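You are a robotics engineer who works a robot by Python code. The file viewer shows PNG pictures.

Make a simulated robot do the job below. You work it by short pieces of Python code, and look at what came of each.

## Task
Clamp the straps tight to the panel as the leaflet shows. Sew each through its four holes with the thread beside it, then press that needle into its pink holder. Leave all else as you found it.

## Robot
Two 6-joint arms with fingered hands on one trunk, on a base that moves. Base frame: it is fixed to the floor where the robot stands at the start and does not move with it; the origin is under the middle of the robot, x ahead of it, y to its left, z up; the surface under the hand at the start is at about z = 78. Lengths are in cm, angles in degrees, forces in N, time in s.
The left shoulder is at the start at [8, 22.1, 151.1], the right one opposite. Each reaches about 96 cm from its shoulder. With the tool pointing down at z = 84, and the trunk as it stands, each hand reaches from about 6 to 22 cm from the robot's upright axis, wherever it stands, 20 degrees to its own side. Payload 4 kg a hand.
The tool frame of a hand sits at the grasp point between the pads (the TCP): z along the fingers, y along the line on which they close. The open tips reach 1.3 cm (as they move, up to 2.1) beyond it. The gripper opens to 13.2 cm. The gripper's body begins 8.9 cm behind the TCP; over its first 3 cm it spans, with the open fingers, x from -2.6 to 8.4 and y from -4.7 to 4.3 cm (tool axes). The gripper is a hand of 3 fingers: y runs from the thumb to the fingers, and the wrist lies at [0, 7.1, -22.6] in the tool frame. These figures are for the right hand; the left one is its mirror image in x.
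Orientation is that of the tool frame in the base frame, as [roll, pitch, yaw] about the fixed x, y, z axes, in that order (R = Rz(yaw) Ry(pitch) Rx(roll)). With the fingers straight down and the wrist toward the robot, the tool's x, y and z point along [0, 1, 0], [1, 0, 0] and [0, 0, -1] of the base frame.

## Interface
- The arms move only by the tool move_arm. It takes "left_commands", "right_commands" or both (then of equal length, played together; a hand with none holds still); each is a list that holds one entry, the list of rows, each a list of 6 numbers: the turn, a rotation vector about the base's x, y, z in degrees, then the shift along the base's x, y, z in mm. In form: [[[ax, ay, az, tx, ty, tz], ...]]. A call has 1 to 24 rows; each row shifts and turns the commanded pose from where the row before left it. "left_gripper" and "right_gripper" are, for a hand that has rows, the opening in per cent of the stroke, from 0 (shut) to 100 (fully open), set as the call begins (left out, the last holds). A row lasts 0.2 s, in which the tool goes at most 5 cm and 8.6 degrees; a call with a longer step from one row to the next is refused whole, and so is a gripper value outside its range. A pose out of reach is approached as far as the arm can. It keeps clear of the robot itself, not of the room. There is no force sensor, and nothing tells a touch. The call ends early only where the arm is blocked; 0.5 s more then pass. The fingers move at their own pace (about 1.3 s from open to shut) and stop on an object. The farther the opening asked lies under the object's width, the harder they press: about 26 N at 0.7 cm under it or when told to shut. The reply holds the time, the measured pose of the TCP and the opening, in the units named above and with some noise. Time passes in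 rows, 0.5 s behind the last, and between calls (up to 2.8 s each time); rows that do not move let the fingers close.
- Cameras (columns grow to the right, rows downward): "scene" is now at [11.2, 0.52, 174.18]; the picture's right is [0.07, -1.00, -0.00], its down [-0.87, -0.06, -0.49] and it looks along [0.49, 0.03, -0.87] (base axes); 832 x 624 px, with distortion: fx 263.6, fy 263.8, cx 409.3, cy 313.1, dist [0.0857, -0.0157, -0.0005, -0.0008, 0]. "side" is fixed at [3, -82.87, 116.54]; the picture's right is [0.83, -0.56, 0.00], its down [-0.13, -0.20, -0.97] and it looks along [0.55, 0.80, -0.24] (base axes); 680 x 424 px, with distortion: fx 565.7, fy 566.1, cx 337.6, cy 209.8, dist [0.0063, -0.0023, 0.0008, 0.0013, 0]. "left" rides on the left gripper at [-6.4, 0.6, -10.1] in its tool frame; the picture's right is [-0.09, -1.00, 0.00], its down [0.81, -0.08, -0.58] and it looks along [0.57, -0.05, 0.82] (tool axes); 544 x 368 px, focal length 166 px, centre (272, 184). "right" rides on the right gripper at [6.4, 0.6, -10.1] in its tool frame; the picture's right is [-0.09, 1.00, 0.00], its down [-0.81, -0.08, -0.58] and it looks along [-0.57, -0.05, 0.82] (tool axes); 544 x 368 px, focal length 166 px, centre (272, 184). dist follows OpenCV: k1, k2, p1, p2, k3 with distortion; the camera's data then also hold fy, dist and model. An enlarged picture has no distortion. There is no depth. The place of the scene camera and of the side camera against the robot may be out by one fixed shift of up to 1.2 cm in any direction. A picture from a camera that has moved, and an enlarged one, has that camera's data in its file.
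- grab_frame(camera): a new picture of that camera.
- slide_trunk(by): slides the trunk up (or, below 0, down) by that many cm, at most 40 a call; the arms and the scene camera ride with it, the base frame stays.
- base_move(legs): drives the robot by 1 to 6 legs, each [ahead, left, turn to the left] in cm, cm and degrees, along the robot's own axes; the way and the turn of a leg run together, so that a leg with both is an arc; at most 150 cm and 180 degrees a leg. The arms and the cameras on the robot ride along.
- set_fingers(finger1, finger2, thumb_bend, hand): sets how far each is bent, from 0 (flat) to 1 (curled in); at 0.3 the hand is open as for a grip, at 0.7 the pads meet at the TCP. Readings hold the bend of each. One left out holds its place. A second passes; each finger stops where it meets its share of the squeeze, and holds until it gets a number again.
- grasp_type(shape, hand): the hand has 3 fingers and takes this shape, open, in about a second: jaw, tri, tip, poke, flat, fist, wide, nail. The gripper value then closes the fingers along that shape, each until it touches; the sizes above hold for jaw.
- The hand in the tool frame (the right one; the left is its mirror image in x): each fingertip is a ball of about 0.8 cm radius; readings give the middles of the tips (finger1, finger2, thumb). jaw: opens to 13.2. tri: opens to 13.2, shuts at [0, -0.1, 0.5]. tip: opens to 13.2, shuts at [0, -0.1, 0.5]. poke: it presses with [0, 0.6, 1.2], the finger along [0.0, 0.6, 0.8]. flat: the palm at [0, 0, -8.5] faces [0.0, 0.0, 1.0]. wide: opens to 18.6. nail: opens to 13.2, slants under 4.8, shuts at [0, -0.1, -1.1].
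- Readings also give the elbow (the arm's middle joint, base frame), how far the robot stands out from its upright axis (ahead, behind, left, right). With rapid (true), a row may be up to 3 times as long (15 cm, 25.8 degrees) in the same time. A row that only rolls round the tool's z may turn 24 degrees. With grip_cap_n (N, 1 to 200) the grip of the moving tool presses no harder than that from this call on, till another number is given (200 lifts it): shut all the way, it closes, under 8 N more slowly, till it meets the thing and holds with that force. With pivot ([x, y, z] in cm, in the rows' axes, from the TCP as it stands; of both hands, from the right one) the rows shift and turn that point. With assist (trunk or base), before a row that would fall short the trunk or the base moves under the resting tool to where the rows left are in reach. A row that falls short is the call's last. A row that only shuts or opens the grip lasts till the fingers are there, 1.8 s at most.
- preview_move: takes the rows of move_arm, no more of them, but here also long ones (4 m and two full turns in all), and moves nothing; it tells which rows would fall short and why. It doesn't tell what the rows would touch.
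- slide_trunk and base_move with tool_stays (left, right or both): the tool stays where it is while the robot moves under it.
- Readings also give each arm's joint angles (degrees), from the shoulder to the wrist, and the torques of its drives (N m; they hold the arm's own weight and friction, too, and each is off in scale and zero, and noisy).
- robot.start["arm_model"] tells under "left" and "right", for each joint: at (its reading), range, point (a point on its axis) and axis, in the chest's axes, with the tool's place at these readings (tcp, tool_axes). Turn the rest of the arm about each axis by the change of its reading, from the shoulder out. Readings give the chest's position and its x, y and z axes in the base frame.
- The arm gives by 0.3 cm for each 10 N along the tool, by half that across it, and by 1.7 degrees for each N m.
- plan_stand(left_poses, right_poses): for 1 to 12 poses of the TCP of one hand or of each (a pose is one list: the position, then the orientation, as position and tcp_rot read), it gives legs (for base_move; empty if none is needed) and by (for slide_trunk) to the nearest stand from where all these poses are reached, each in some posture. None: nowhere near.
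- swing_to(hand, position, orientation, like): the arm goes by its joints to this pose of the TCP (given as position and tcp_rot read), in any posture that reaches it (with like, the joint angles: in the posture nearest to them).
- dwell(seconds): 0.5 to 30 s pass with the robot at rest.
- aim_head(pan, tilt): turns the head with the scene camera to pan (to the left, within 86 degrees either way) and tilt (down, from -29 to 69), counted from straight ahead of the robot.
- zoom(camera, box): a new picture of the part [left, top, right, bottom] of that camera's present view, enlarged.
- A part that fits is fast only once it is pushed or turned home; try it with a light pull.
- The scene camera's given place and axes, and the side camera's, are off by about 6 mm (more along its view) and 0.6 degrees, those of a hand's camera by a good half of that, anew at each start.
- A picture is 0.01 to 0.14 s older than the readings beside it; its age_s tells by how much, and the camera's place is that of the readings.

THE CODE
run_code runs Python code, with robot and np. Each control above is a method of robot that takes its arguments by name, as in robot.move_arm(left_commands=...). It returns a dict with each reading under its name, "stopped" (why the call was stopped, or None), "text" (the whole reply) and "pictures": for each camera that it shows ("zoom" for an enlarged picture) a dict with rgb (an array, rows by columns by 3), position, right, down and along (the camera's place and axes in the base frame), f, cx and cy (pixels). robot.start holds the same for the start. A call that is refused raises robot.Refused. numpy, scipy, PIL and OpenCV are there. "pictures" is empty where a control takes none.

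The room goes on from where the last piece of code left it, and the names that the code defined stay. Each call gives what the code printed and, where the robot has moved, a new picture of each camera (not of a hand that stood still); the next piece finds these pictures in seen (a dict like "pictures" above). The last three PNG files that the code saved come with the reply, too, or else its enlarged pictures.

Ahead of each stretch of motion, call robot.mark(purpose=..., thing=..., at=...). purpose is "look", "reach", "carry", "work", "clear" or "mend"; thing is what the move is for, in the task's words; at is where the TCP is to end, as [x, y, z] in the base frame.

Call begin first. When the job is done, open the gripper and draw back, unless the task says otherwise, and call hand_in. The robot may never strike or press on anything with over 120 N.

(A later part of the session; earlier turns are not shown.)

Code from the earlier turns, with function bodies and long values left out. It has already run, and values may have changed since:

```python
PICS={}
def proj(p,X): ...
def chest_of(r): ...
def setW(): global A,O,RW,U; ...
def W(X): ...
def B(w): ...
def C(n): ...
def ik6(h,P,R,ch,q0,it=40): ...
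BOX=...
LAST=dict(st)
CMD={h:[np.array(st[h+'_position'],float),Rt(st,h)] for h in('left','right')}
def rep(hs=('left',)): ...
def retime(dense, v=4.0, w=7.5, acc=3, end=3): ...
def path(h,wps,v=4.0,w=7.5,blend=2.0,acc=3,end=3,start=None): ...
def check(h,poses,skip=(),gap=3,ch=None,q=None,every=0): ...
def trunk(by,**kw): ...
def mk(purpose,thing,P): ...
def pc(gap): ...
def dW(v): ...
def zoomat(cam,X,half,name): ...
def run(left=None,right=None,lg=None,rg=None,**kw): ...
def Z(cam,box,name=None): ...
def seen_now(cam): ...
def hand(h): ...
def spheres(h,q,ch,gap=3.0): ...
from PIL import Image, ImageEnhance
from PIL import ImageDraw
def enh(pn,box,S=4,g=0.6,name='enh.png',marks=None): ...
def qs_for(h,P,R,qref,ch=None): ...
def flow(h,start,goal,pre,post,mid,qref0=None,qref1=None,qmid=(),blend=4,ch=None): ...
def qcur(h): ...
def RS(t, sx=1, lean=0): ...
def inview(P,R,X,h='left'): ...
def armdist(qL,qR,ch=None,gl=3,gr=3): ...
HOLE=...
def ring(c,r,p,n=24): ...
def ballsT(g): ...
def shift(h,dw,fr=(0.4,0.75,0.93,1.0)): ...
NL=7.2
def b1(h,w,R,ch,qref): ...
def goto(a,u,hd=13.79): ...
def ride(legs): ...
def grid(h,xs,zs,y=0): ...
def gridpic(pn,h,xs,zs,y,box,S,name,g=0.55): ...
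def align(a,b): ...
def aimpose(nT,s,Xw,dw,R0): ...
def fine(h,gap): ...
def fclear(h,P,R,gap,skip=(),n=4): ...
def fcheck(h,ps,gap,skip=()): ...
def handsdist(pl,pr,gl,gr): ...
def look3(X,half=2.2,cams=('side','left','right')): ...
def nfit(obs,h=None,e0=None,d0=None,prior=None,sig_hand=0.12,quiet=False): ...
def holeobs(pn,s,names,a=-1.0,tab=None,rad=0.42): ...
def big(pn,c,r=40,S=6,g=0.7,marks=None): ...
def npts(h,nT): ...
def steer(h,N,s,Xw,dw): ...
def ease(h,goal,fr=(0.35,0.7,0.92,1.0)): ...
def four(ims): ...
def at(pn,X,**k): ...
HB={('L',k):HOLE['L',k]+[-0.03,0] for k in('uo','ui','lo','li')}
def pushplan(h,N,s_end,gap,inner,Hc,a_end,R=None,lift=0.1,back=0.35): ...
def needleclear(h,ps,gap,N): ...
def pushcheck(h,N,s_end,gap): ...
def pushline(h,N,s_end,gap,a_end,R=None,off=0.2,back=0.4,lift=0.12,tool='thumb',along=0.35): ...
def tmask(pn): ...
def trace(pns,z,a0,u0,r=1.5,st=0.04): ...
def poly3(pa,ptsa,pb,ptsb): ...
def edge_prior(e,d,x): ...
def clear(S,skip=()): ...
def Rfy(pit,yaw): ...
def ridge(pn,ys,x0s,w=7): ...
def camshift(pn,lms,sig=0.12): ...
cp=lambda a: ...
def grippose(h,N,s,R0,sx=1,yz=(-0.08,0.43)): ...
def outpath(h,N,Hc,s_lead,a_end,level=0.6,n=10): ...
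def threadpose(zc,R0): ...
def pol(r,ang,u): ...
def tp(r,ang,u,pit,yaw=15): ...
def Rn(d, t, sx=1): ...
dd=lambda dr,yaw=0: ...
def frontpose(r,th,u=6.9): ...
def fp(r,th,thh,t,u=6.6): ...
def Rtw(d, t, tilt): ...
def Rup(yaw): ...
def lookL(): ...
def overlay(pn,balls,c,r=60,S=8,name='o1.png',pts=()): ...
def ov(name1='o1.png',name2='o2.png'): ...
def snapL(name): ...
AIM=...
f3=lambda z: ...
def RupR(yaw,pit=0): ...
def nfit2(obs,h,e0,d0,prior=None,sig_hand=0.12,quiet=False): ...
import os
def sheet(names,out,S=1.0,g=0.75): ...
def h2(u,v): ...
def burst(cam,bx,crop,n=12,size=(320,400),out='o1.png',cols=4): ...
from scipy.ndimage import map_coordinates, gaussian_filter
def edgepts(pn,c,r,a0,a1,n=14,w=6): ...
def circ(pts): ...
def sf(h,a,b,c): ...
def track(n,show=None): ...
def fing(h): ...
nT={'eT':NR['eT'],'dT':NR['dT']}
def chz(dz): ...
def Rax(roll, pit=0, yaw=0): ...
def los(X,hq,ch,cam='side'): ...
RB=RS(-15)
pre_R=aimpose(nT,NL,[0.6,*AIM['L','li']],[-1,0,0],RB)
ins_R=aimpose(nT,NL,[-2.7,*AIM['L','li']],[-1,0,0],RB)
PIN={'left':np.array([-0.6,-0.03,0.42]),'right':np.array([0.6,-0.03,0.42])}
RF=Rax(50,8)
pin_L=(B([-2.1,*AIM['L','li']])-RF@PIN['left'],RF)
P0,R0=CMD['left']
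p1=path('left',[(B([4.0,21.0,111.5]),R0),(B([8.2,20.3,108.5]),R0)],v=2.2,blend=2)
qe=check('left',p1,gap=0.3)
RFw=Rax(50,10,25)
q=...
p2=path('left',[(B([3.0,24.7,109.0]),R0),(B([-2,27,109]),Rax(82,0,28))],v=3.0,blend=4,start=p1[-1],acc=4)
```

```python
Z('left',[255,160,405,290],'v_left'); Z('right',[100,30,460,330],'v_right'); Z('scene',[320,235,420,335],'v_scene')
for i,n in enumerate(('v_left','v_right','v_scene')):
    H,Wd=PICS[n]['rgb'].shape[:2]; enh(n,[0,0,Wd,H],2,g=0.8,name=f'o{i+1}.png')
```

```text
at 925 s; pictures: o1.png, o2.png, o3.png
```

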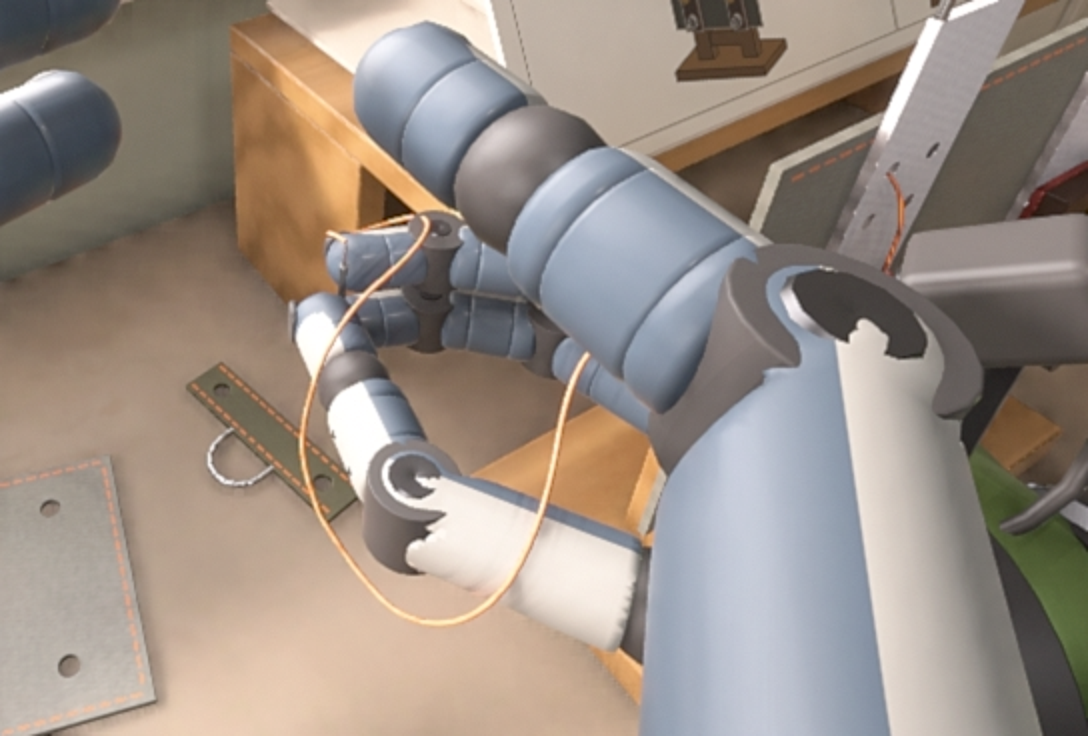

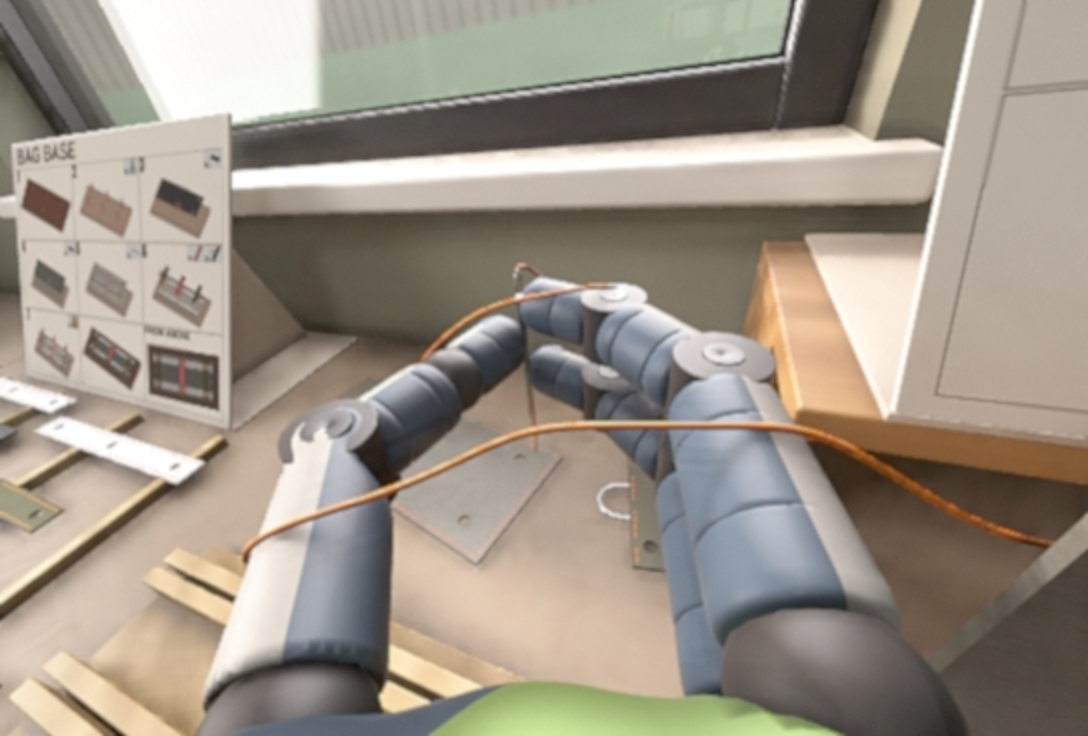

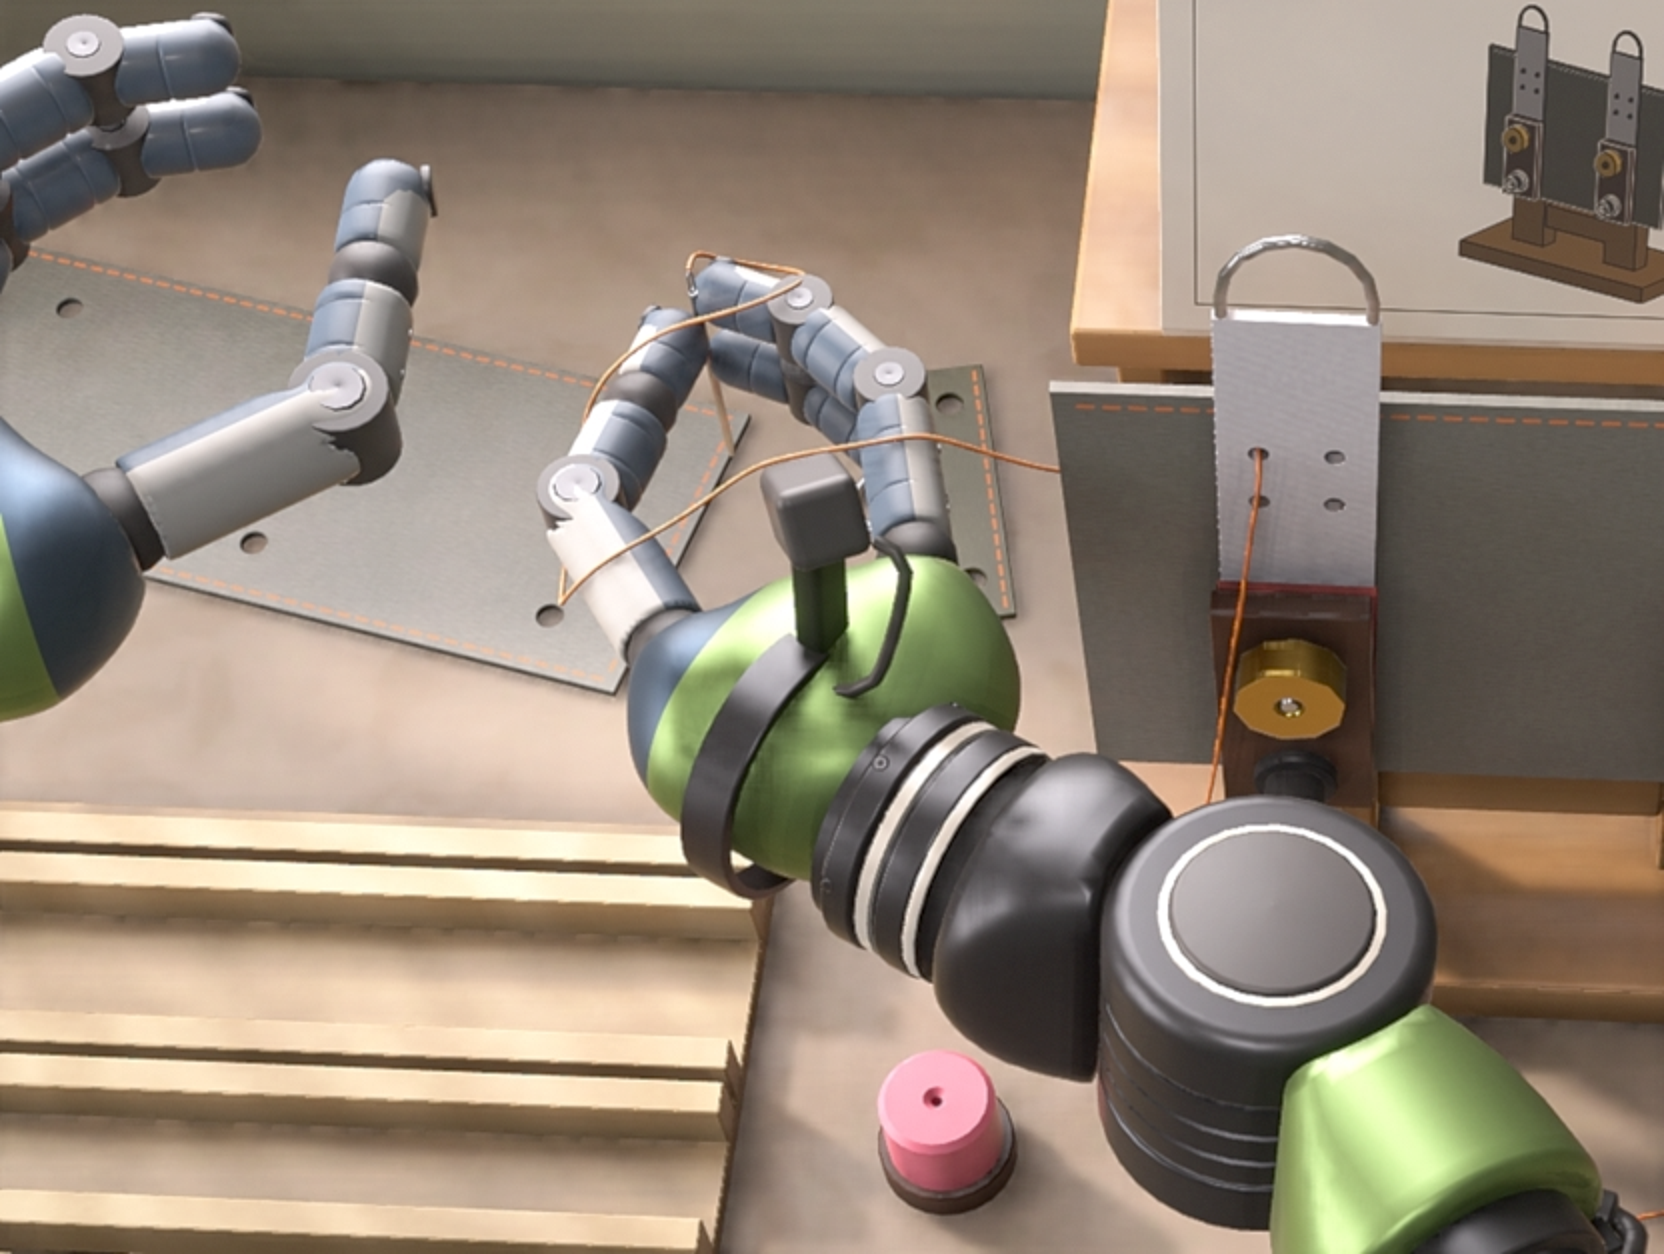

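```python
ch8=chz(8)
RB=RS(-15,1,0); dirB=[-np.cos(np.radians(3)),0,np.sin(np.radians(3))]
def onaxis(hole,a,d,a0=-0.6): 
    d=np.array(d,float); return np.r_[a0,AIM[hole]]+d*(a-a0)/d[0]
pre_R=aimpose(nT,NL,onaxis(('L','li'),0.55,dirB),dirB,RB)
sR=(CMD['right'][0]+[0,0,8],CMD['right'][1]); sL=(CMD['left'][0]+[0,0,8],CMD['left'][1])
dR=flow('right',sR,pre_R,dW([0,0,0.01]),dW([0,4.0,1.5]),[B([5.0,19.5,107]),B([5.4,14,104])],qref0=qcur('right'),qref1=[-13,38,57,54,-82,102],ch=ch8)
pR=retime(dR,v=2.5,w=6.5,acc=4,end=4)
qR=check('right',pR,gap=0.3,ch=ch8,every=2); fcheck('right',pR,0)
RF=Rax(50,3)
pre_L=(B([-5.0,5.05,97.7])-RF@PIN['left'],RF)
dL=flow('left',sL,pre_L,dW([-0.01,0,0]),dW([-3,0.5,0.5]),[B([-8,24,112]),B([-11,12,101])],qref0=qcur('left'),qref1=[-22,-10,101,20,-34,38],ch=ch8)
pL=retime(dL,v=3.5,w=6.5,acc=4,end=4)
pL=[sL]*max(0,len(pR)-len(pL)+2)+pL
qL=check('left',pL,gap=2,ch=ch8)
def both(pL,pR,ch=None,gl=2,gr=0.3):
    ch=ch or chest_of(LAST); n=max(len(pL),len(pR)); a,b=qcur('left'),qcur('right'); out=[]
    for i in range(n):
        a,_=ik6('left',*pL[min(i,len(pL)-1)],ch,a); b,_=ik6('right',*pR[min(i,len(pR)-1)],ch,b); out.append(armdist(a,b,ch,gl,gr)+(i,))
    print('arms',sorted(out)[:3],[float(o[0]) for o in out])
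both(pL,pR,ch8)
```

```text
0 [  3.8  20.5 105.3] [-34.  15.  73.  96. -28.  -4.] [(4.4, 'pan', 'finger'), (5.5, 'sL', 'finger')]
   2 [  4.6  19.7 106.3] [-31.  16.  76.  87. -35.  13.] [(3.7, 'sL', 'palm'), (4.6, 'pan', 'finger')]
   4 [  5.1  17.5 105.9] [-26.  16.  79.  79. -47.  33.] [(0.9, 'sL', 'palm'), (4.0, 'pan', 'finger')]
   6 [  5.3  15.6 104.8] [-22.  19.  80.  74. -57.  49.] [(-0.7, 'sL', 'finger'), (2.5, 'sR', 'wrist')]
   8 [  5.4  14.  103.6] [-19.  22.  78.  70. -65.  63.] [(0.2, 'sL', 'finger'), (2.6, 'sR', 'wrist')]
   10 [  5.4  12.6 102.2] [-18.  27.  74.  66. -71.  76.] [(0.9, 'sL', 'palm'), (3.6, 'sR', 'wrist')]
   12 [  5.4  11.4 100.8] [-17.  32.  68.  62. -76.  87.] [(1.8, 'sL', 'palm'), (3.3, 'leaflet', 'tip')]
   14 [ 5.4 10.1 99.8] [-17.  37.  60.  58. -79.  97.] [(2.8, 'leaflet', 'tip'), (3.1, 'sL', 'palm')]
   16 [ 5.4  8.3 98.8] [-16.  42.  51.  54. -81. 105.] [(0.9, 'leaflet', 'cam'), (3.4, 'gL', 'tip')]
   18 [ 5.4  5.4 97.7] [-13.  41.  52.  54. -83. 103.] [(0.3, 'leaflet', 'cam'), (2.6, 'postL', 'tip')]
right 20 rows; ikerr 0.0 joint margin (np.float64(32.1), 19, array([-13.,  40.,  52.,  54., -83., 102.])) max step 10 end q [-13.  40.  52.  54. -83. 102.] 
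   clear [(-0.7, 'sL', 'finger', 6), (0.2, 'leaflet', 'cam', 19), (2.4, 'postL', 'tip', 19), (2.4, 'sR', 'wrist', 7)]
  fine right [(-0.5, 'sL', 'fing', 6), (1.3, 'leaflet', 'cam', 19), (2.3, 'postL', 'fing', 19), (2.4, 'sR', 'wrist', 7), (2.8, 'shelf', 'fing', 19)]
left 22 rows; ikerr 0.0 joint margin (np.float64(14.7), 7, array([  31.,    6.,  106.,   88., -100.,   15.])) max step 12 end q [-25. -15. 102.  19. -26.  38.] 
   clear [(2.2, 'nutL', 'tip', 21), (2.6, 'redL', 'tip', 21), (2.9, 'sL', 'tip', 21), (8.1, 'pan', 'tip', 17)]
arms [(np.float64(6.8), 'finger', 'cam', 0), (np.float64(7.2), 'tip', 'cam', 1), (np.float64(7.5), 'tip', 'tip', 21)] [6.8, 7.2, 7.9, 7.9, 8.5, 9.2, 9.9, 10.7, 11.1, 11.4, 11.6, 11.8, 11.9, 11.9, 12.3, 12.8, 13.4, 12.4, 11.8, 10.0, 8.3, 7.5]
at 925 s; pictures: none, as the robot has not moved
```

```python
pre_R=aimpose(nT,NL,onaxis(('L','li'),0.45,dirB),dirB,RB)
dR=flow('right',sR,pre_R,dW([0,0,0.01]),dW([0,5.0,1.0]),[B([6.0,22.5,106.5]),B([6.2,19,102])],qref0=qcur('right'),qref1=[-13,38,57,54,-82,102],ch=ch8,blend=5)
pR=retime(dR,v=2.5,w=6.5,acc=4,end=4)
qR=check('right',pR,gap=0.3,ch=ch8,every=2); fcheck('right',pR,0)
pL=retime(dL,v=3.5,w=6.5,acc=4,end=4); pL=[sL]*max(0,len(pR)-len(pL)+2)+pL
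both(pL,pR,ch8); print(len(pL),len(pR))
```

```text
0 [  3.8  20.9 105.2] [-35.  16.  72.  96. -28.  -5.] [(4.6, 'pan', 'finger'), (5.8, 'sL', 'palm')]
   2 [  5.1  21.8 105.9] [-33.  18.  72.  89. -33.  10.] [(4.8, 'sL', 'flange'), (5.7, 'pan', 'finger')]
   4 [  6.1  20.8 104.4] [-29.  20.  71.  83. -42.  26.] [(2.0, 'sL', 'flange'), (4.3, 'pan', 'finger')]
   6 [  6.1  19.2 102.6] [-26.  22.  71.  77. -51.  42.] [(0.2, 'sL', 'flange'), (1.9, 'sR', 'wrist')]
   8 [  6.   17.3 101.4] [-23.  24.  70.  72. -59.  57.] [(-1.0, 'sL', 'palm'), (0.8, 'sR', 'wrist')]
   10 [  5.7  15.5 100.4] [-21.  28.  69.  67. -66.  70.] [(-0.7, 'sL', 'palm'), (1.5, 'sR', 'wrist')]
   12 [ 5.5 13.6 99.7] [-19.  32.  65.  63. -72.  83.] [(0.8, 'sL', 'palm'), (2.7, 'leaflet', 'tip')]
   14 [ 5.4 11.8 99.1] [-18.  36.  59.  59. -76.  94.] [(2.3, 'sL', 'palm'), (2.5, 'leaflet', 'tip')]
   16 [ 5.3 10.1 98.6] [-17.  42.  51.  55. -79. 103.] [(1.2, 'leaflet', 'cam'), (3.3, 'gL', 'finger')]
   18 [ 5.3  6.6 97.9] [-14.  41.  51.  54. -82. 103.] [(0.5, 'leaflet', 'cam'), (2.6, 'postL', 'tip')]
   20 [ 5.3  4.8 97.5] [-13.  40.  52.  54. -83. 102.] [(0.3, 'leaflet', 'cam'), (2.4, 'postL', 'tip')]
right 21 rows; ikerr 0.0 joint margin (np.float64(32.1), 20, array([-13.,  40.,  52.,  54., -83., 102.])) max step 9 end q [-13.  40.  52.  54. -83. 102.] 
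   clear [(-1.1, 'sL', 'palm', 9), (0.3, 'leaflet', 'cam', 20), (0.8, 'sR', 'wrist', 8), (2.4, 'postL', 'tip', 20)]
  fine right [(-1.1, 'sL', 'palm', 8), (0.8, 'sR', 'wrist', 8), (1.4, 'leaflet', 'cam', 20), (2.2, 'postL', 'fing', 20), (2.8, 'pan', 'fing', 7)]
arms [(np.float64(6.0), 'tip', 'cam', 2), (np.float64(6.3), 'tip', 'cam', 1), (np.float64(6.5), 'finger', 'cam', 0)] [6.5, 6.3, 6.0, 7.1, 8.0, 8.7, 9.5, 10.1, 10.8, 11.2, 11.3, 11.3, 11.5, 11.7, 11.9, 12.3, 12.9, 13.4, 12.3, 11.7, 9.9, 8.2, 7.4]
23 21
at 925 s; pictures: none, as the robot has not moved
```

```python
dR=flow('right',sR,pre_R,dW([0,0,0.01]),dW([0.0,1.0,4.5]),[B([5.5,18,109.5]),B([5.6,11,108.5])],qref0=qcur('right'),qref1=[-13,38,57,54,-82,102],ch=ch8,blend=5)
pR=retime(dR,v=2.5,w=6.5,acc=4,end=4)
qR=check('right',pR,gap=0.3,ch=ch8,every=3); fcheck('right',pR,0)
pL=retime(dL,v=3.5,w=6.5,acc=4,end=4); pL=[sL]*max(0,len(pR)-len(pL)+2)+pL
both(pL,pR,ch8); print(len(pL),len(pR))
```

```text
0 [  3.7  20.5 105.4] [-34.  15.  73.  96. -29.  -4.] [(4.4, 'pan', 'finger'), (5.4, 'sL', 'finger')]
   3 [  4.9  18.7 108.1] [-28.  16.  80.  82. -42.  25.] [(2.7, 'sL', 'palm'), (5.7, 'sR', 'wrist')]
   6 [  5.5  14.8 109. ] [-21.  19.  85.  74. -59.  51.] [(2.6, 'sL', 'finger'), (4.8, 'sR', 'wrist')]
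   9 [  5.5  11.1 108. ] [-16.  24.  84.  69. -73.  72.] [(3.5, 'sL', 'finger'), (7.0, 'leaflet', 'tip')]
   12 [  5.4   8.3 106. ] [-14.  30.  78.  64. -82.  89.] [(3.9, 'sL', 'finger'), (5.5, 'pan', 'tip')]
   15 [  5.3   6.4 103.5] [-13.  37.  67.  57. -86. 103.] [(3.9, 'sL', 'tip'), (4.1, 'gL', 'tip')]
   18 [ 5.3  5.2 99.3] [-13.  40.  55.  54. -84. 105.] [(1.2, 'leaflet', 'cam'), (3.4, 'gL', 'tip')]
right 21 rows; ikerr 0.0 joint margin (np.float64(28.6), 16, array([-14.,  39.,  62.,  55., -86., 106.])) max step 12 end q [-13.  40.  52.  54. -83. 102.] 
   clear [(0.3, 'leaflet', 'cam', 20), (2.2, 'sL', 'finger', 4), (2.4, 'postL', 'tip', 20), (3.0, 'shelf', 'tip', 20)]
  fine right [(1.4, 'leaflet', 'cam', 20), (1.9, 'sL', 'box', 20), (2.2, 'postL', 'fing', 20), (2.8, 'shelf', 'fing', 20), (3.3, 'gL', 'hub', 17)]
arms [(np.float64(6.5), 'tip', 'finger', 3), (np.float64(6.6), 'tip', 'finger', 4), (np.float64(6.8), 'finger', 'cam', 0)] [6.8, 7.3, 7.4, 6.5, 6.6, 7.4, 8.5, 9.7, 10.8, 11.7, 12.4, 13.1, 13.7, 14.0, 13.9, 14.1, 14.2, 14.0, 13.1, 11.7, 9.9, 8.2, 7.4]
23 21
at 925 s; pictures: none, as the robot has not moved
```

```python
mk('carry','left needle',pre_R[0])
trunk(8); fing('right')
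run(left=pL,right=pR,lg=pc(1.0)); fing('right'); rep(('left','right'))
```

```text
right t 927.1 [[1.25, 0.52, 0.55], [-1.16, 0.61, 0.45], [0.01, -0.89, 0.41]] D 1.46
right t 932.0 [[1.25, 0.52, 0.55], [-1.16, 0.61, 0.45], [0.01, -0.89, 0.41]] D 1.46
left t 932.0 W [-5.43  5.31 97.25] meas-cmd [ 0.01 -0.15 -0.03] [ 0.  -0.2  0.1] gap 1.04 q [-25. -15. 102.  18. -25.  39.]
right t 932.0 W [ 5.28  4.85 97.37] meas-cmd [-0.01  0.07 -0.14] [ 0.2 -0.1  0.1] gap 0.03 q [-13.  39.  54.  54. -83. 103.]
at 932 s; pictures: scene, right, left, side
```

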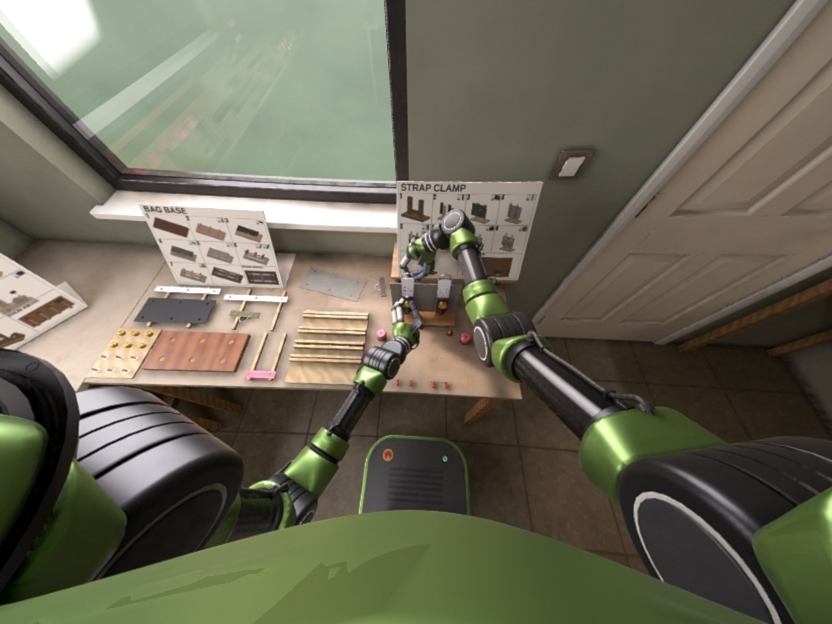

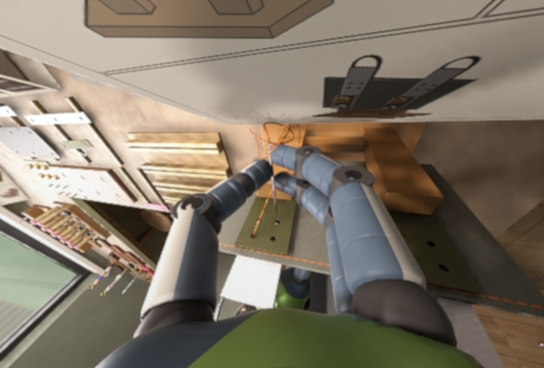

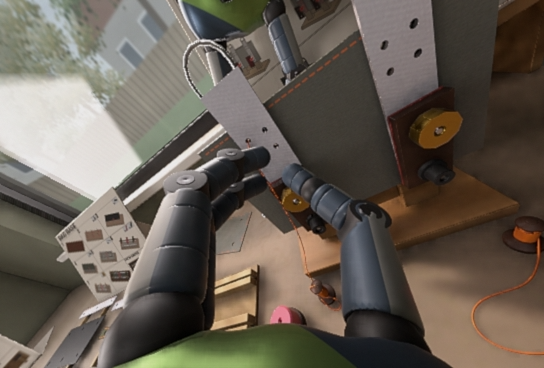

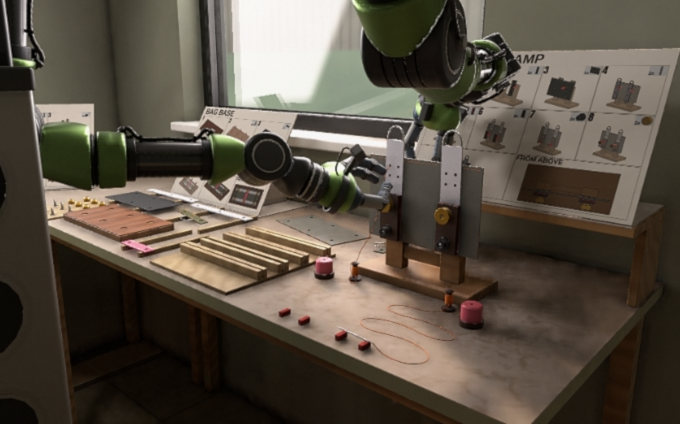

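```python
zoomat('right',B([0.2,5.6,98.0]),1.8,'v_right'); Z('right',[200,110,365,250],'v_r2'); zoomat('left',B([-1,5.5,98]),1.8,'v_left')
for i,n in enumerate(('v_right','v_r2','v_left')):
    H,Wd=PICS[n]['rgb'].shape[:2]; enh(n,[0,0,Wd,H],2,g=0.7,name=f'o{i+1}.png')
```

```text
at 932 s; pictures: o1.png, o2.png, o3.png
```

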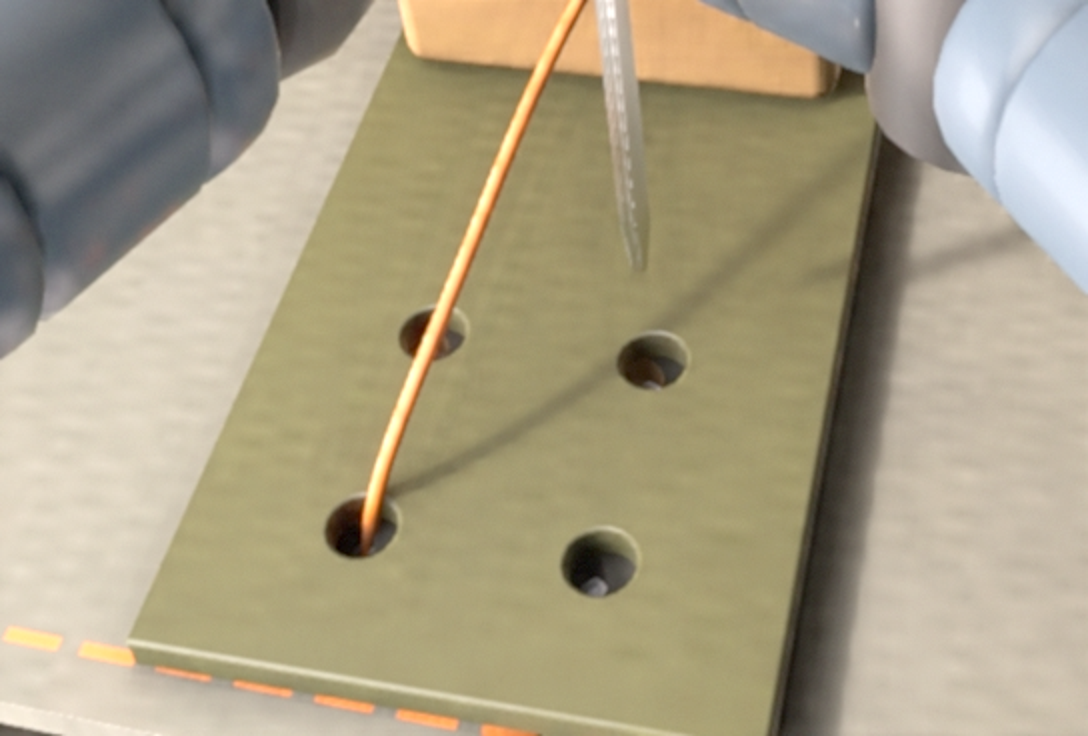

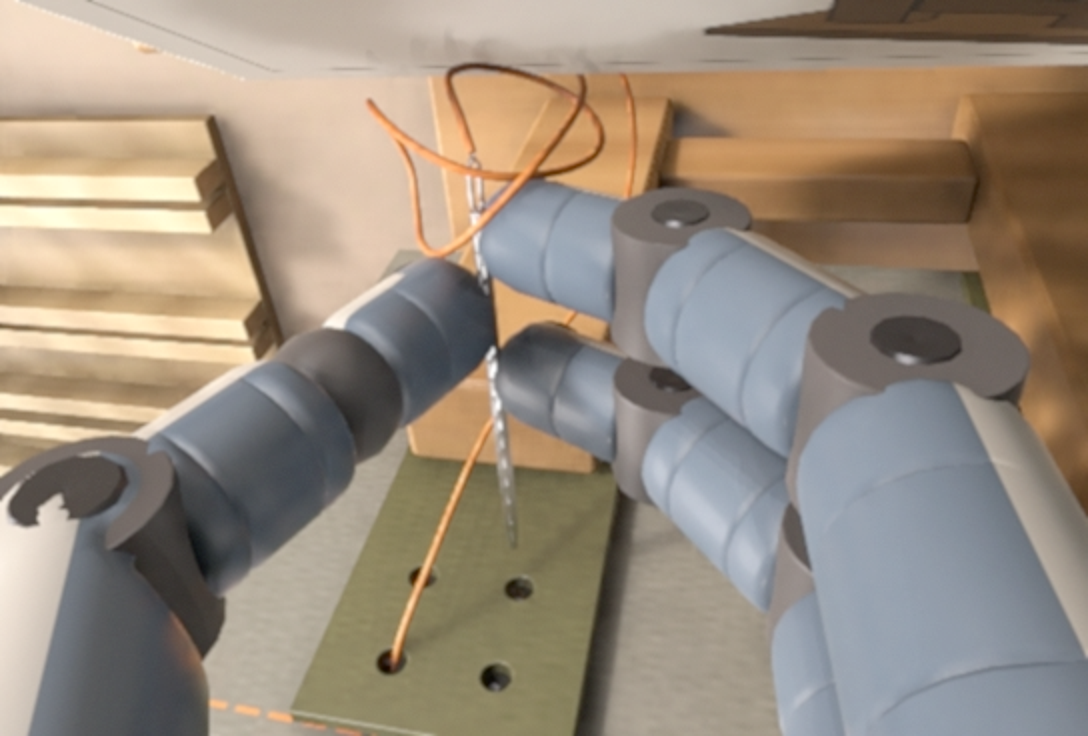

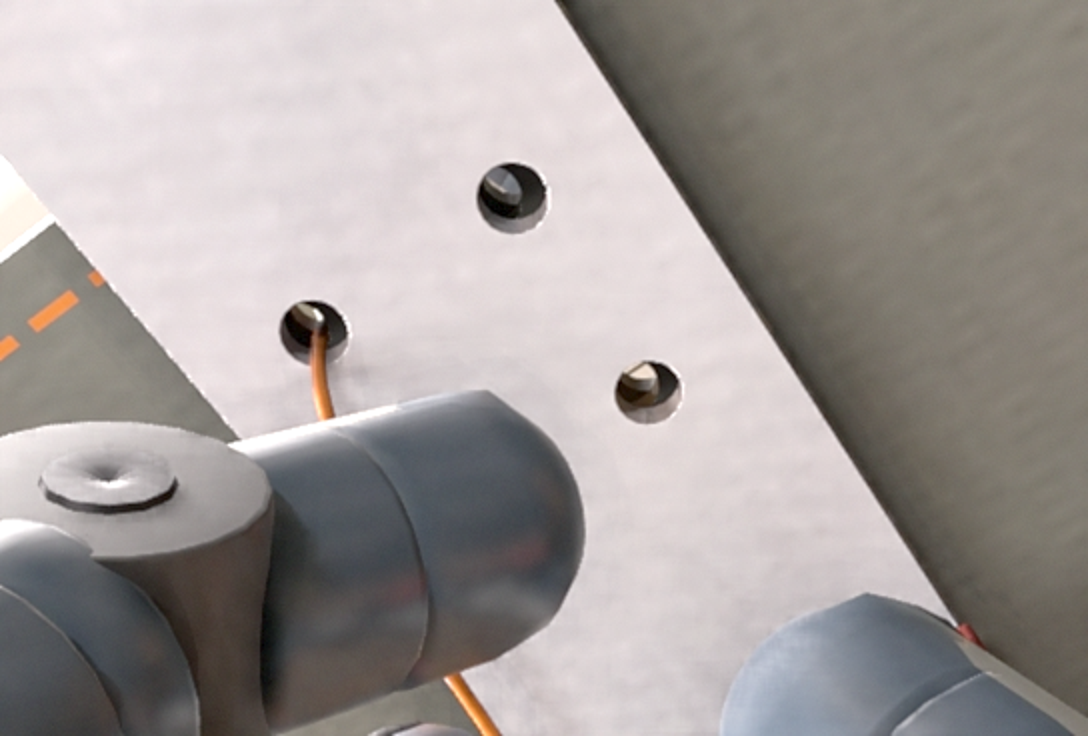

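```python
def heldprior(h,nT,sy=0.05,sz=0.05,sx=0.1,sd=0.012):
    P,R=hand(h); k=5 if h=='left' else 8
    def pr(e,d,x):
        eT=R.T@(e-P-x[k:k+3]); dT=R.T@d; m=eT+2.4*dT-(nT['eT']+2.4*nT['dT'])
        return np.r_[m/[sx,sy,sz],(dT-nT['dT'])/sd]
    return pr
ob=[('v_right',np.r_[-0.2,HB['L',k]],h2(*p),0.7) for k,p in(('li',(653,360)),('ui',(600,562)),('lo',(434,334)),('uo',(362,526)))]
ob+=[('v_right','tip',h2(638,270)),('v_right','on',h2(613,10)),('v_r2','eye',h2(472,150))]
ob+=[('v_left',np.r_[-1.0,HOLE['L',k]],h2(*p),0.7) for k,p in(('li',(648,392)),('ui',(513,198)),('uo',(315,332)))]
e0,d0=npts('right',nT)
N=nfit(ob,'right',e0,d0,prior=heldprior('right',nT))
for a in(-0.2,-0.6,-1.0): 
    s=(a-W(N['e'])[0])/(N['d']@A); print(a,W(N['e']+s*N['d']))
a=big('v_left',h2(648,392),r=30,S=8,g=0.45); b=big('v_left',h2(513,198),r=30,S=8,g=0.45); c=big('v_right',h2(653,360),r=30,S=8,g=0.45); d=big('v_right',h2(600,562),r=30,S=8,g=0.45); four([a,b,c,d])
print(W(C('v_left')['position']),W(C('v_right')['position']))
```

```text
eye [ 7.74  5.03 96.79] tip [ 0.55  5.05 97.17] dir [-0.999, 0.002, 0.053] 
  offs L [0.11 0.03 0.  ] R [ 0.    0.03 -0.05] side [0. 0. 0.] scene [0. 0. 0.] 
  res [ 0.7  0.8 -1.2  0.2  0.5 -0.8  0.1 -0.3  0.4 -0.  -0.5  0.2  0.2  0.3 -0.4 -0.5  0.9  0.2 -0.6  0.7  0.1  0.1 -0.  -0.3 -0.1] sd [0.06 0.02 0.06 0.   0.01]
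   right tool frame: eye [ 2.44 -0.14  0.44] tip [-4.76 -0.15  0.48] dir [-1.0, -0.001, 0.005]
-0.2 [-0.2   5.05 97.21]
-0.6 [-0.6   5.05 97.23]
-1.0 [-1.    5.05 97.26]
[-15.32   1.87 103.24] [ 12.25   1.62 106.84]
at 932 s; pictures: o1.png
```

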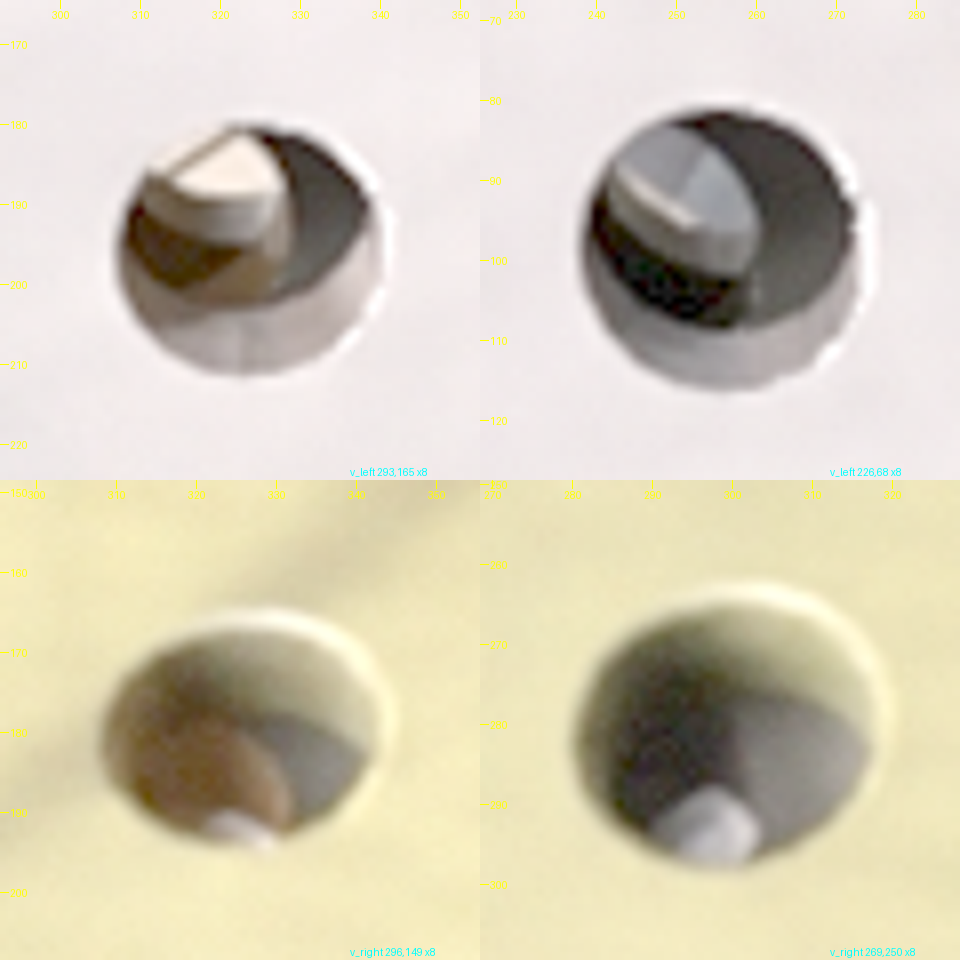

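```python
g=steer('right',N,NL,onaxis(('L','li'),-0.1,dirB),None)
mk('work','left needle',g[0])
P0,R0=CMD['right']
run(right=[(P0+(g[0]-P0)*[0,0,0.8]+(g[0]-P0)*[0.3,0.3,0],R0),(P0+(g[0]-P0)*[0.75,0.75,1.0],R0),g]); fing('right'); rep(('right',))
zoomat('right',B([0.0,5.6,98.2]),1.6,'v_right'); zoomat('left',B([-1,5.5,98]),1.6,'v_left')
a=at('v_right',B([-0.2,5.0,97.4]),r=40,S=6,g=0.6); b=at('v_left',B([-1.0,5.0,97.4]),r=30,S=8,g=0.45); four([a,b,enh('v_right',[88,0,456,368],2,name='o2.png')]); os.remove('o2.png')
```

```text
right t 933.2 [[1.25, 0.52, 0.55], [-1.16, 0.61, 0.45], [0.01, -0.89, 0.41]] D 1.46
right t 933.2 W [ 4.74  4.8  97.55] meas-cmd [ 0.1   0.01 -0.19] [ 0.2 -0.1  0.1] gap 0.03 q [-13.  38.  57.  54. -84. 104.]
at 933 s; pictures: scene, right, side, v_right.png, v_left.png, o1.png
```

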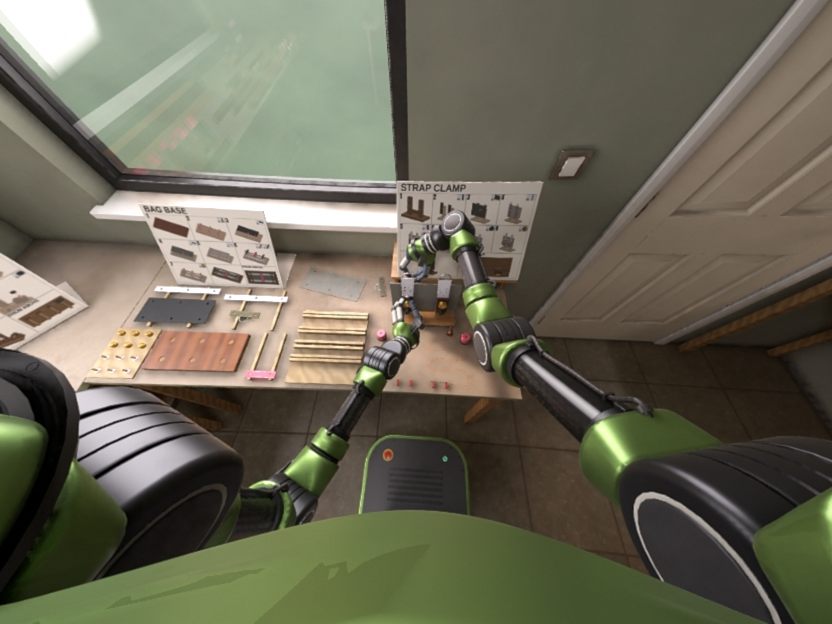

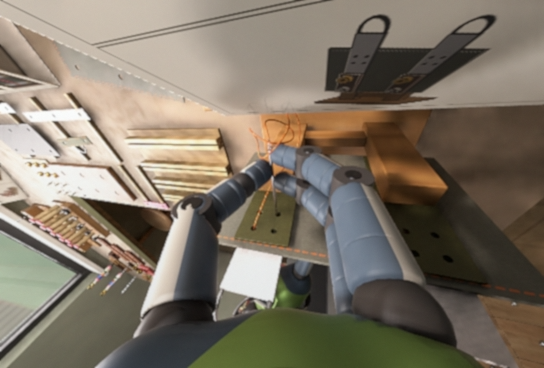

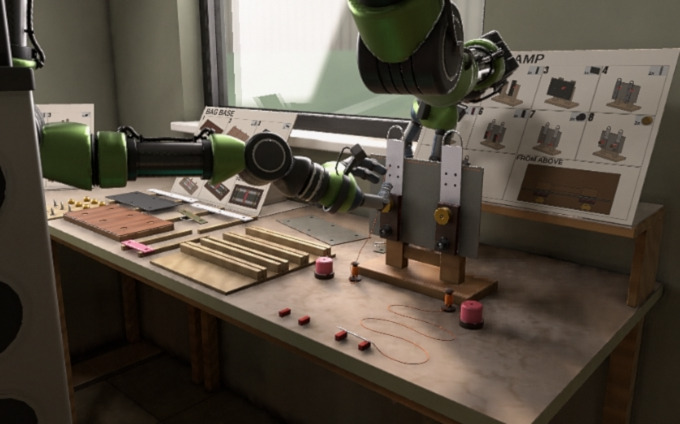

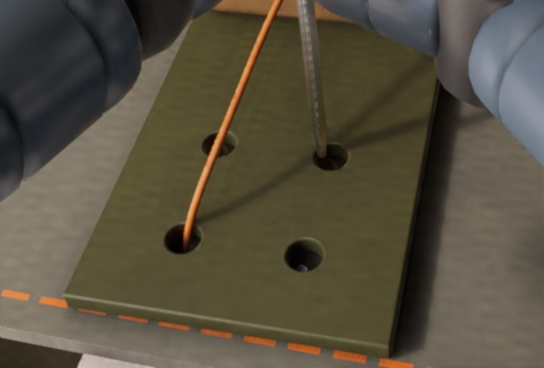

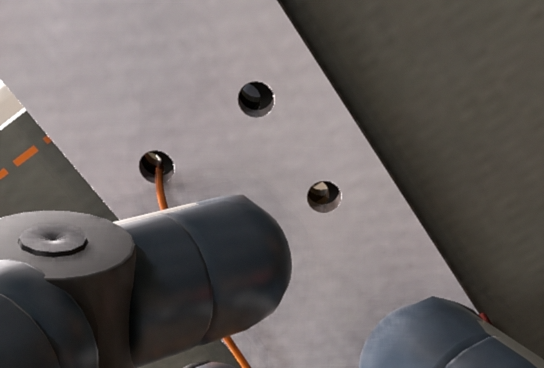

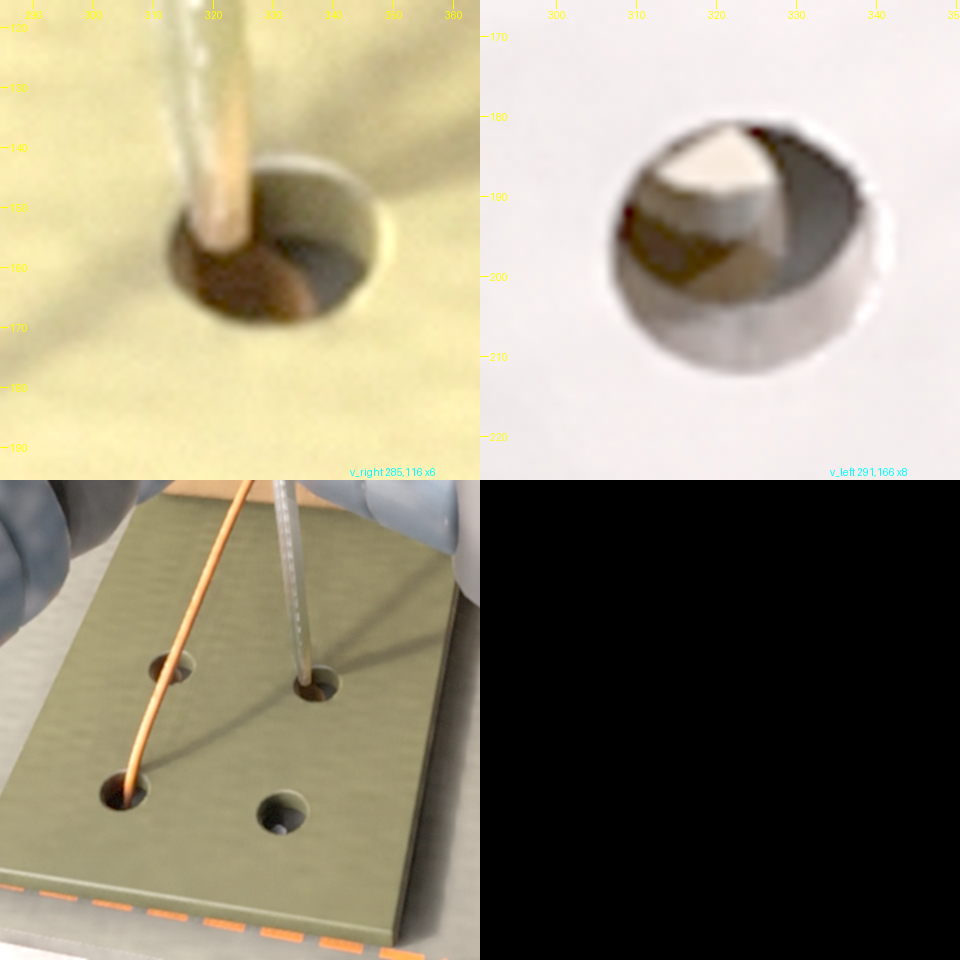

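```python
g_=np.asarray(PICS['v_right']['rgb']).astype(float).mean(2); gs=gaussian_filter(g_,1.2)
pts=[]
for x in range(354,412,4):
    y0=int(148-(x-350)*0.27); col=gs[y0-14:y0+15,x]; base=np.linspace(col[:3].mean(),col[-3:].mean(),len(col)); w=np.clip(base-col,0,None)**2; pts.append((x,y0-14+(w*np.arange(29)).sum()/w.sum(),(base-col).max()))
pts=np.array(pts); print(pts.round(1).tolist())
k=np.polyfit(pts[:,0],pts[:,1],1); print(k,np.polyval(k,321))
a=np.asarray(PICS['v_right']['rgb']).astype(float)[70:200,280:460]; m=a.mean(2); m=np.clip((m-np.percentile(m,15))/(np.percentile(m,85)-np.percentile(m,15)),0,1)
im=Image.fromarray((m*255).astype(np.uint8)).convert('RGB').resize((1080,780),Image.BICUBIC); d=ImageDraw.Draw(im)
d.line([((310-280+.5)*6,(np.polyval(k,310)-70+.5)*6),((420-280+.5)*6,(np.polyval(k,420)-70+.5)*6)],fill=(0,255,0)); im.save('o1.png')
ob=[('v_right',np.r_[-0.2,HB['L',kk]],np.array(p),0.7) for kk,p in(('li',(331,155)),('ui',(305,254)),('lo',(220,144)),('uo',(183,238)))]
ob+=[('v_right','tip',np.array([321.5,157.5])),('v_right','on',np.array([307.5,10]))]
e0,d0=npts('right',nT)
N=nfit(ob,'right',e0,d0,prior=heldprior('right',nT))
s=(-0.2-W(N['e'])[0])/(N['d']@A); X=N['e']+s*N['d']; print(W(X),proj(C('v_right'),X-N['off']['right']))
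```

```text
[[354.0, 143.1, 15.4], [358.0, 141.9, 16.4], [362.0, 140.5, 16.6], [366.0, 139.0, 15.1], [370.0, 137.7, 15.3], [374.0, 136.9, 16.4], [378.0, 135.9, 16.2], [382.0, 135.1, 15.9], [386.0, 133.9, 15.8], [390.0, 132.4, 14.6], [394.0, 131.1, 14.2], [398.0, 130.1, 14.4], [402.0, 129.0, 15.5], [406.0, 127.5, 15.0], [410.0, 126.0, 14.0]]
[ -0.29 247.31] 152.66072227769234
eye [ 6.93  5.07 97.06] tip [-0.26  5.09 97.43] dir [-0.999, 0.003, 0.052] 
  offs L [ 0. -0. -0.] R [-0.05  0.04  0.02] side [0. 0. 0.] scene [0. 0. 0.] 
  res [ 1.3  1.8 -1.8  0.9  0.3 -1.4  0.3 -1.3  0.3 -0.  -0.4  0.1  0.3  0.1  0.  -0.5  0. ] sd [0.08 0.04 0.06 0.01 0.01]
   right tool frame: eye [ 2.38 -0.13  0.43] tip [-4.82 -0.15  0.48] dir [-1.0, -0.004, 0.007]
[-0.2   5.09 97.43] [321.53 154.8 ]
at 933 s; pictures: o1.png
```

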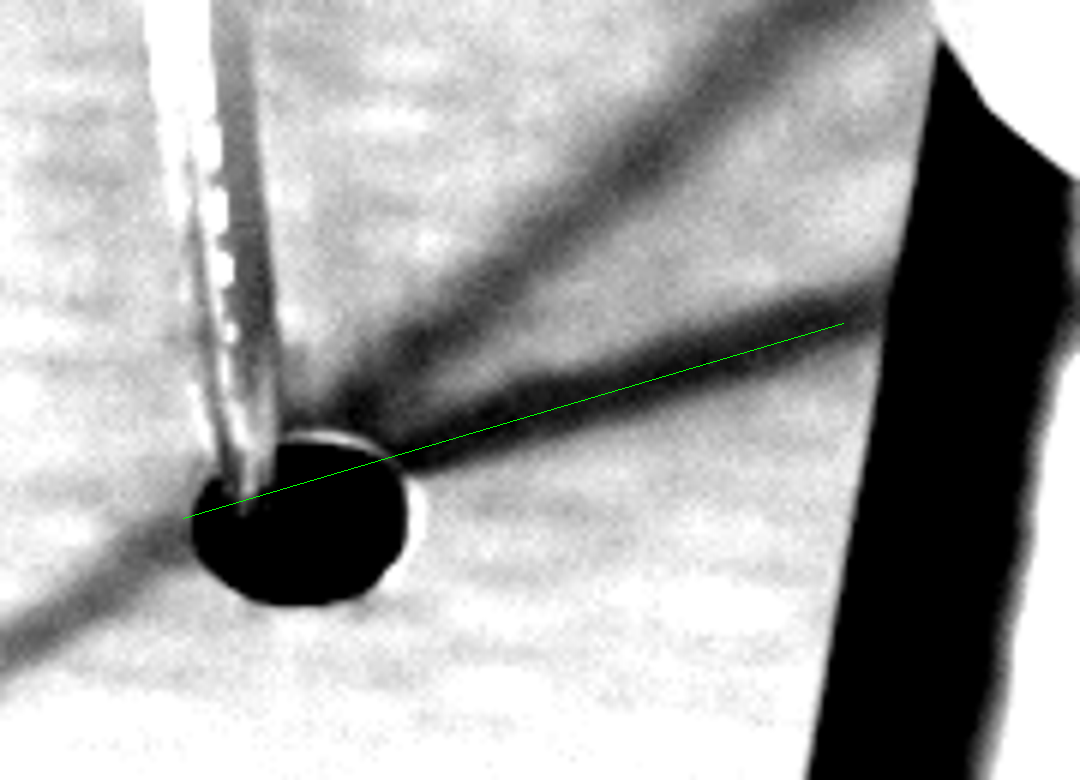

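```python
P0,R0=CMD['right']; dv=dW(np.array(dirB)*1.1+[0,-0.035,0.02])
cor_=dW([0,-0.035,0.02])
run(right=[(P0+cor_+(dv-cor_)*f,R0) for f in(0.15,0.4,0.7,0.9,1.0)]); fing('right'); rep(('right',))
def views(Xf,Xb,hf='left',hb='right',half=1.6):
    zoomat(hb,B(Xb),half,'v_'+hb); zoomat(hf,B(Xf),half,'v_'+hf); zoomat('side',B(Xf),half,'v_side')
    for n in('v_left','v_right','v_side'): os.remove(n+'.png')
    im=Image.new('RGB',(1360,880))
    for i,n in enumerate(('v_'+hb,'v_'+hf,'v_side')):
        a=np.asarray(PICS[n]['rgb']).astype(float)/255; a=(a-a.min())/(np.percentile(a,99.7)-a.min()); x=Image.fromarray((np.clip(a,0,1)**0.75*255).astype(np.uint8)); H,Wd=a.shape[:2]
        x=x.resize((680,int(round(680*H/Wd))),Image.BICUBIC).crop((0,0,680,440)); d=ImageDraw.Draw(x); k=680/Wd
        for t in range(0,Wd,50): d.line([((t+.5)*k,0),((t+.5)*k,6)],fill=(255,255,0)); d.text(((t+.5)*k+2,2),str(t),fill=(255,255,0))
        for t in range(50,H,50): d.line([(0,(t+.5)*k),(6,(t+.5)*k)],fill=(255,255,0)); d.text((8,(t+.5)*k-5),str(t),fill=(255,255,0))
        im.paste(x,((i%2)*680,(i//2)*440))
    im.save('o1.png')
views([-1.5,5.3,97.7],[0.5,5.4,98.0])
```

```text
right t 935.4 [[1.25, 0.52, 0.55], [-1.16, 0.61, 0.45], [0.01, -0.89, 0.41]] D 1.46
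right t 935.4 W [ 3.68  5.   97.75] meas-cmd [ 0.14  0.24 -0.07] [ 0.2 -0.1  0.1] gap 0.03 q [-14.  36.  61.  54. -85. 106.]
at 936 s; pictures: scene, right, side, o1.png
```

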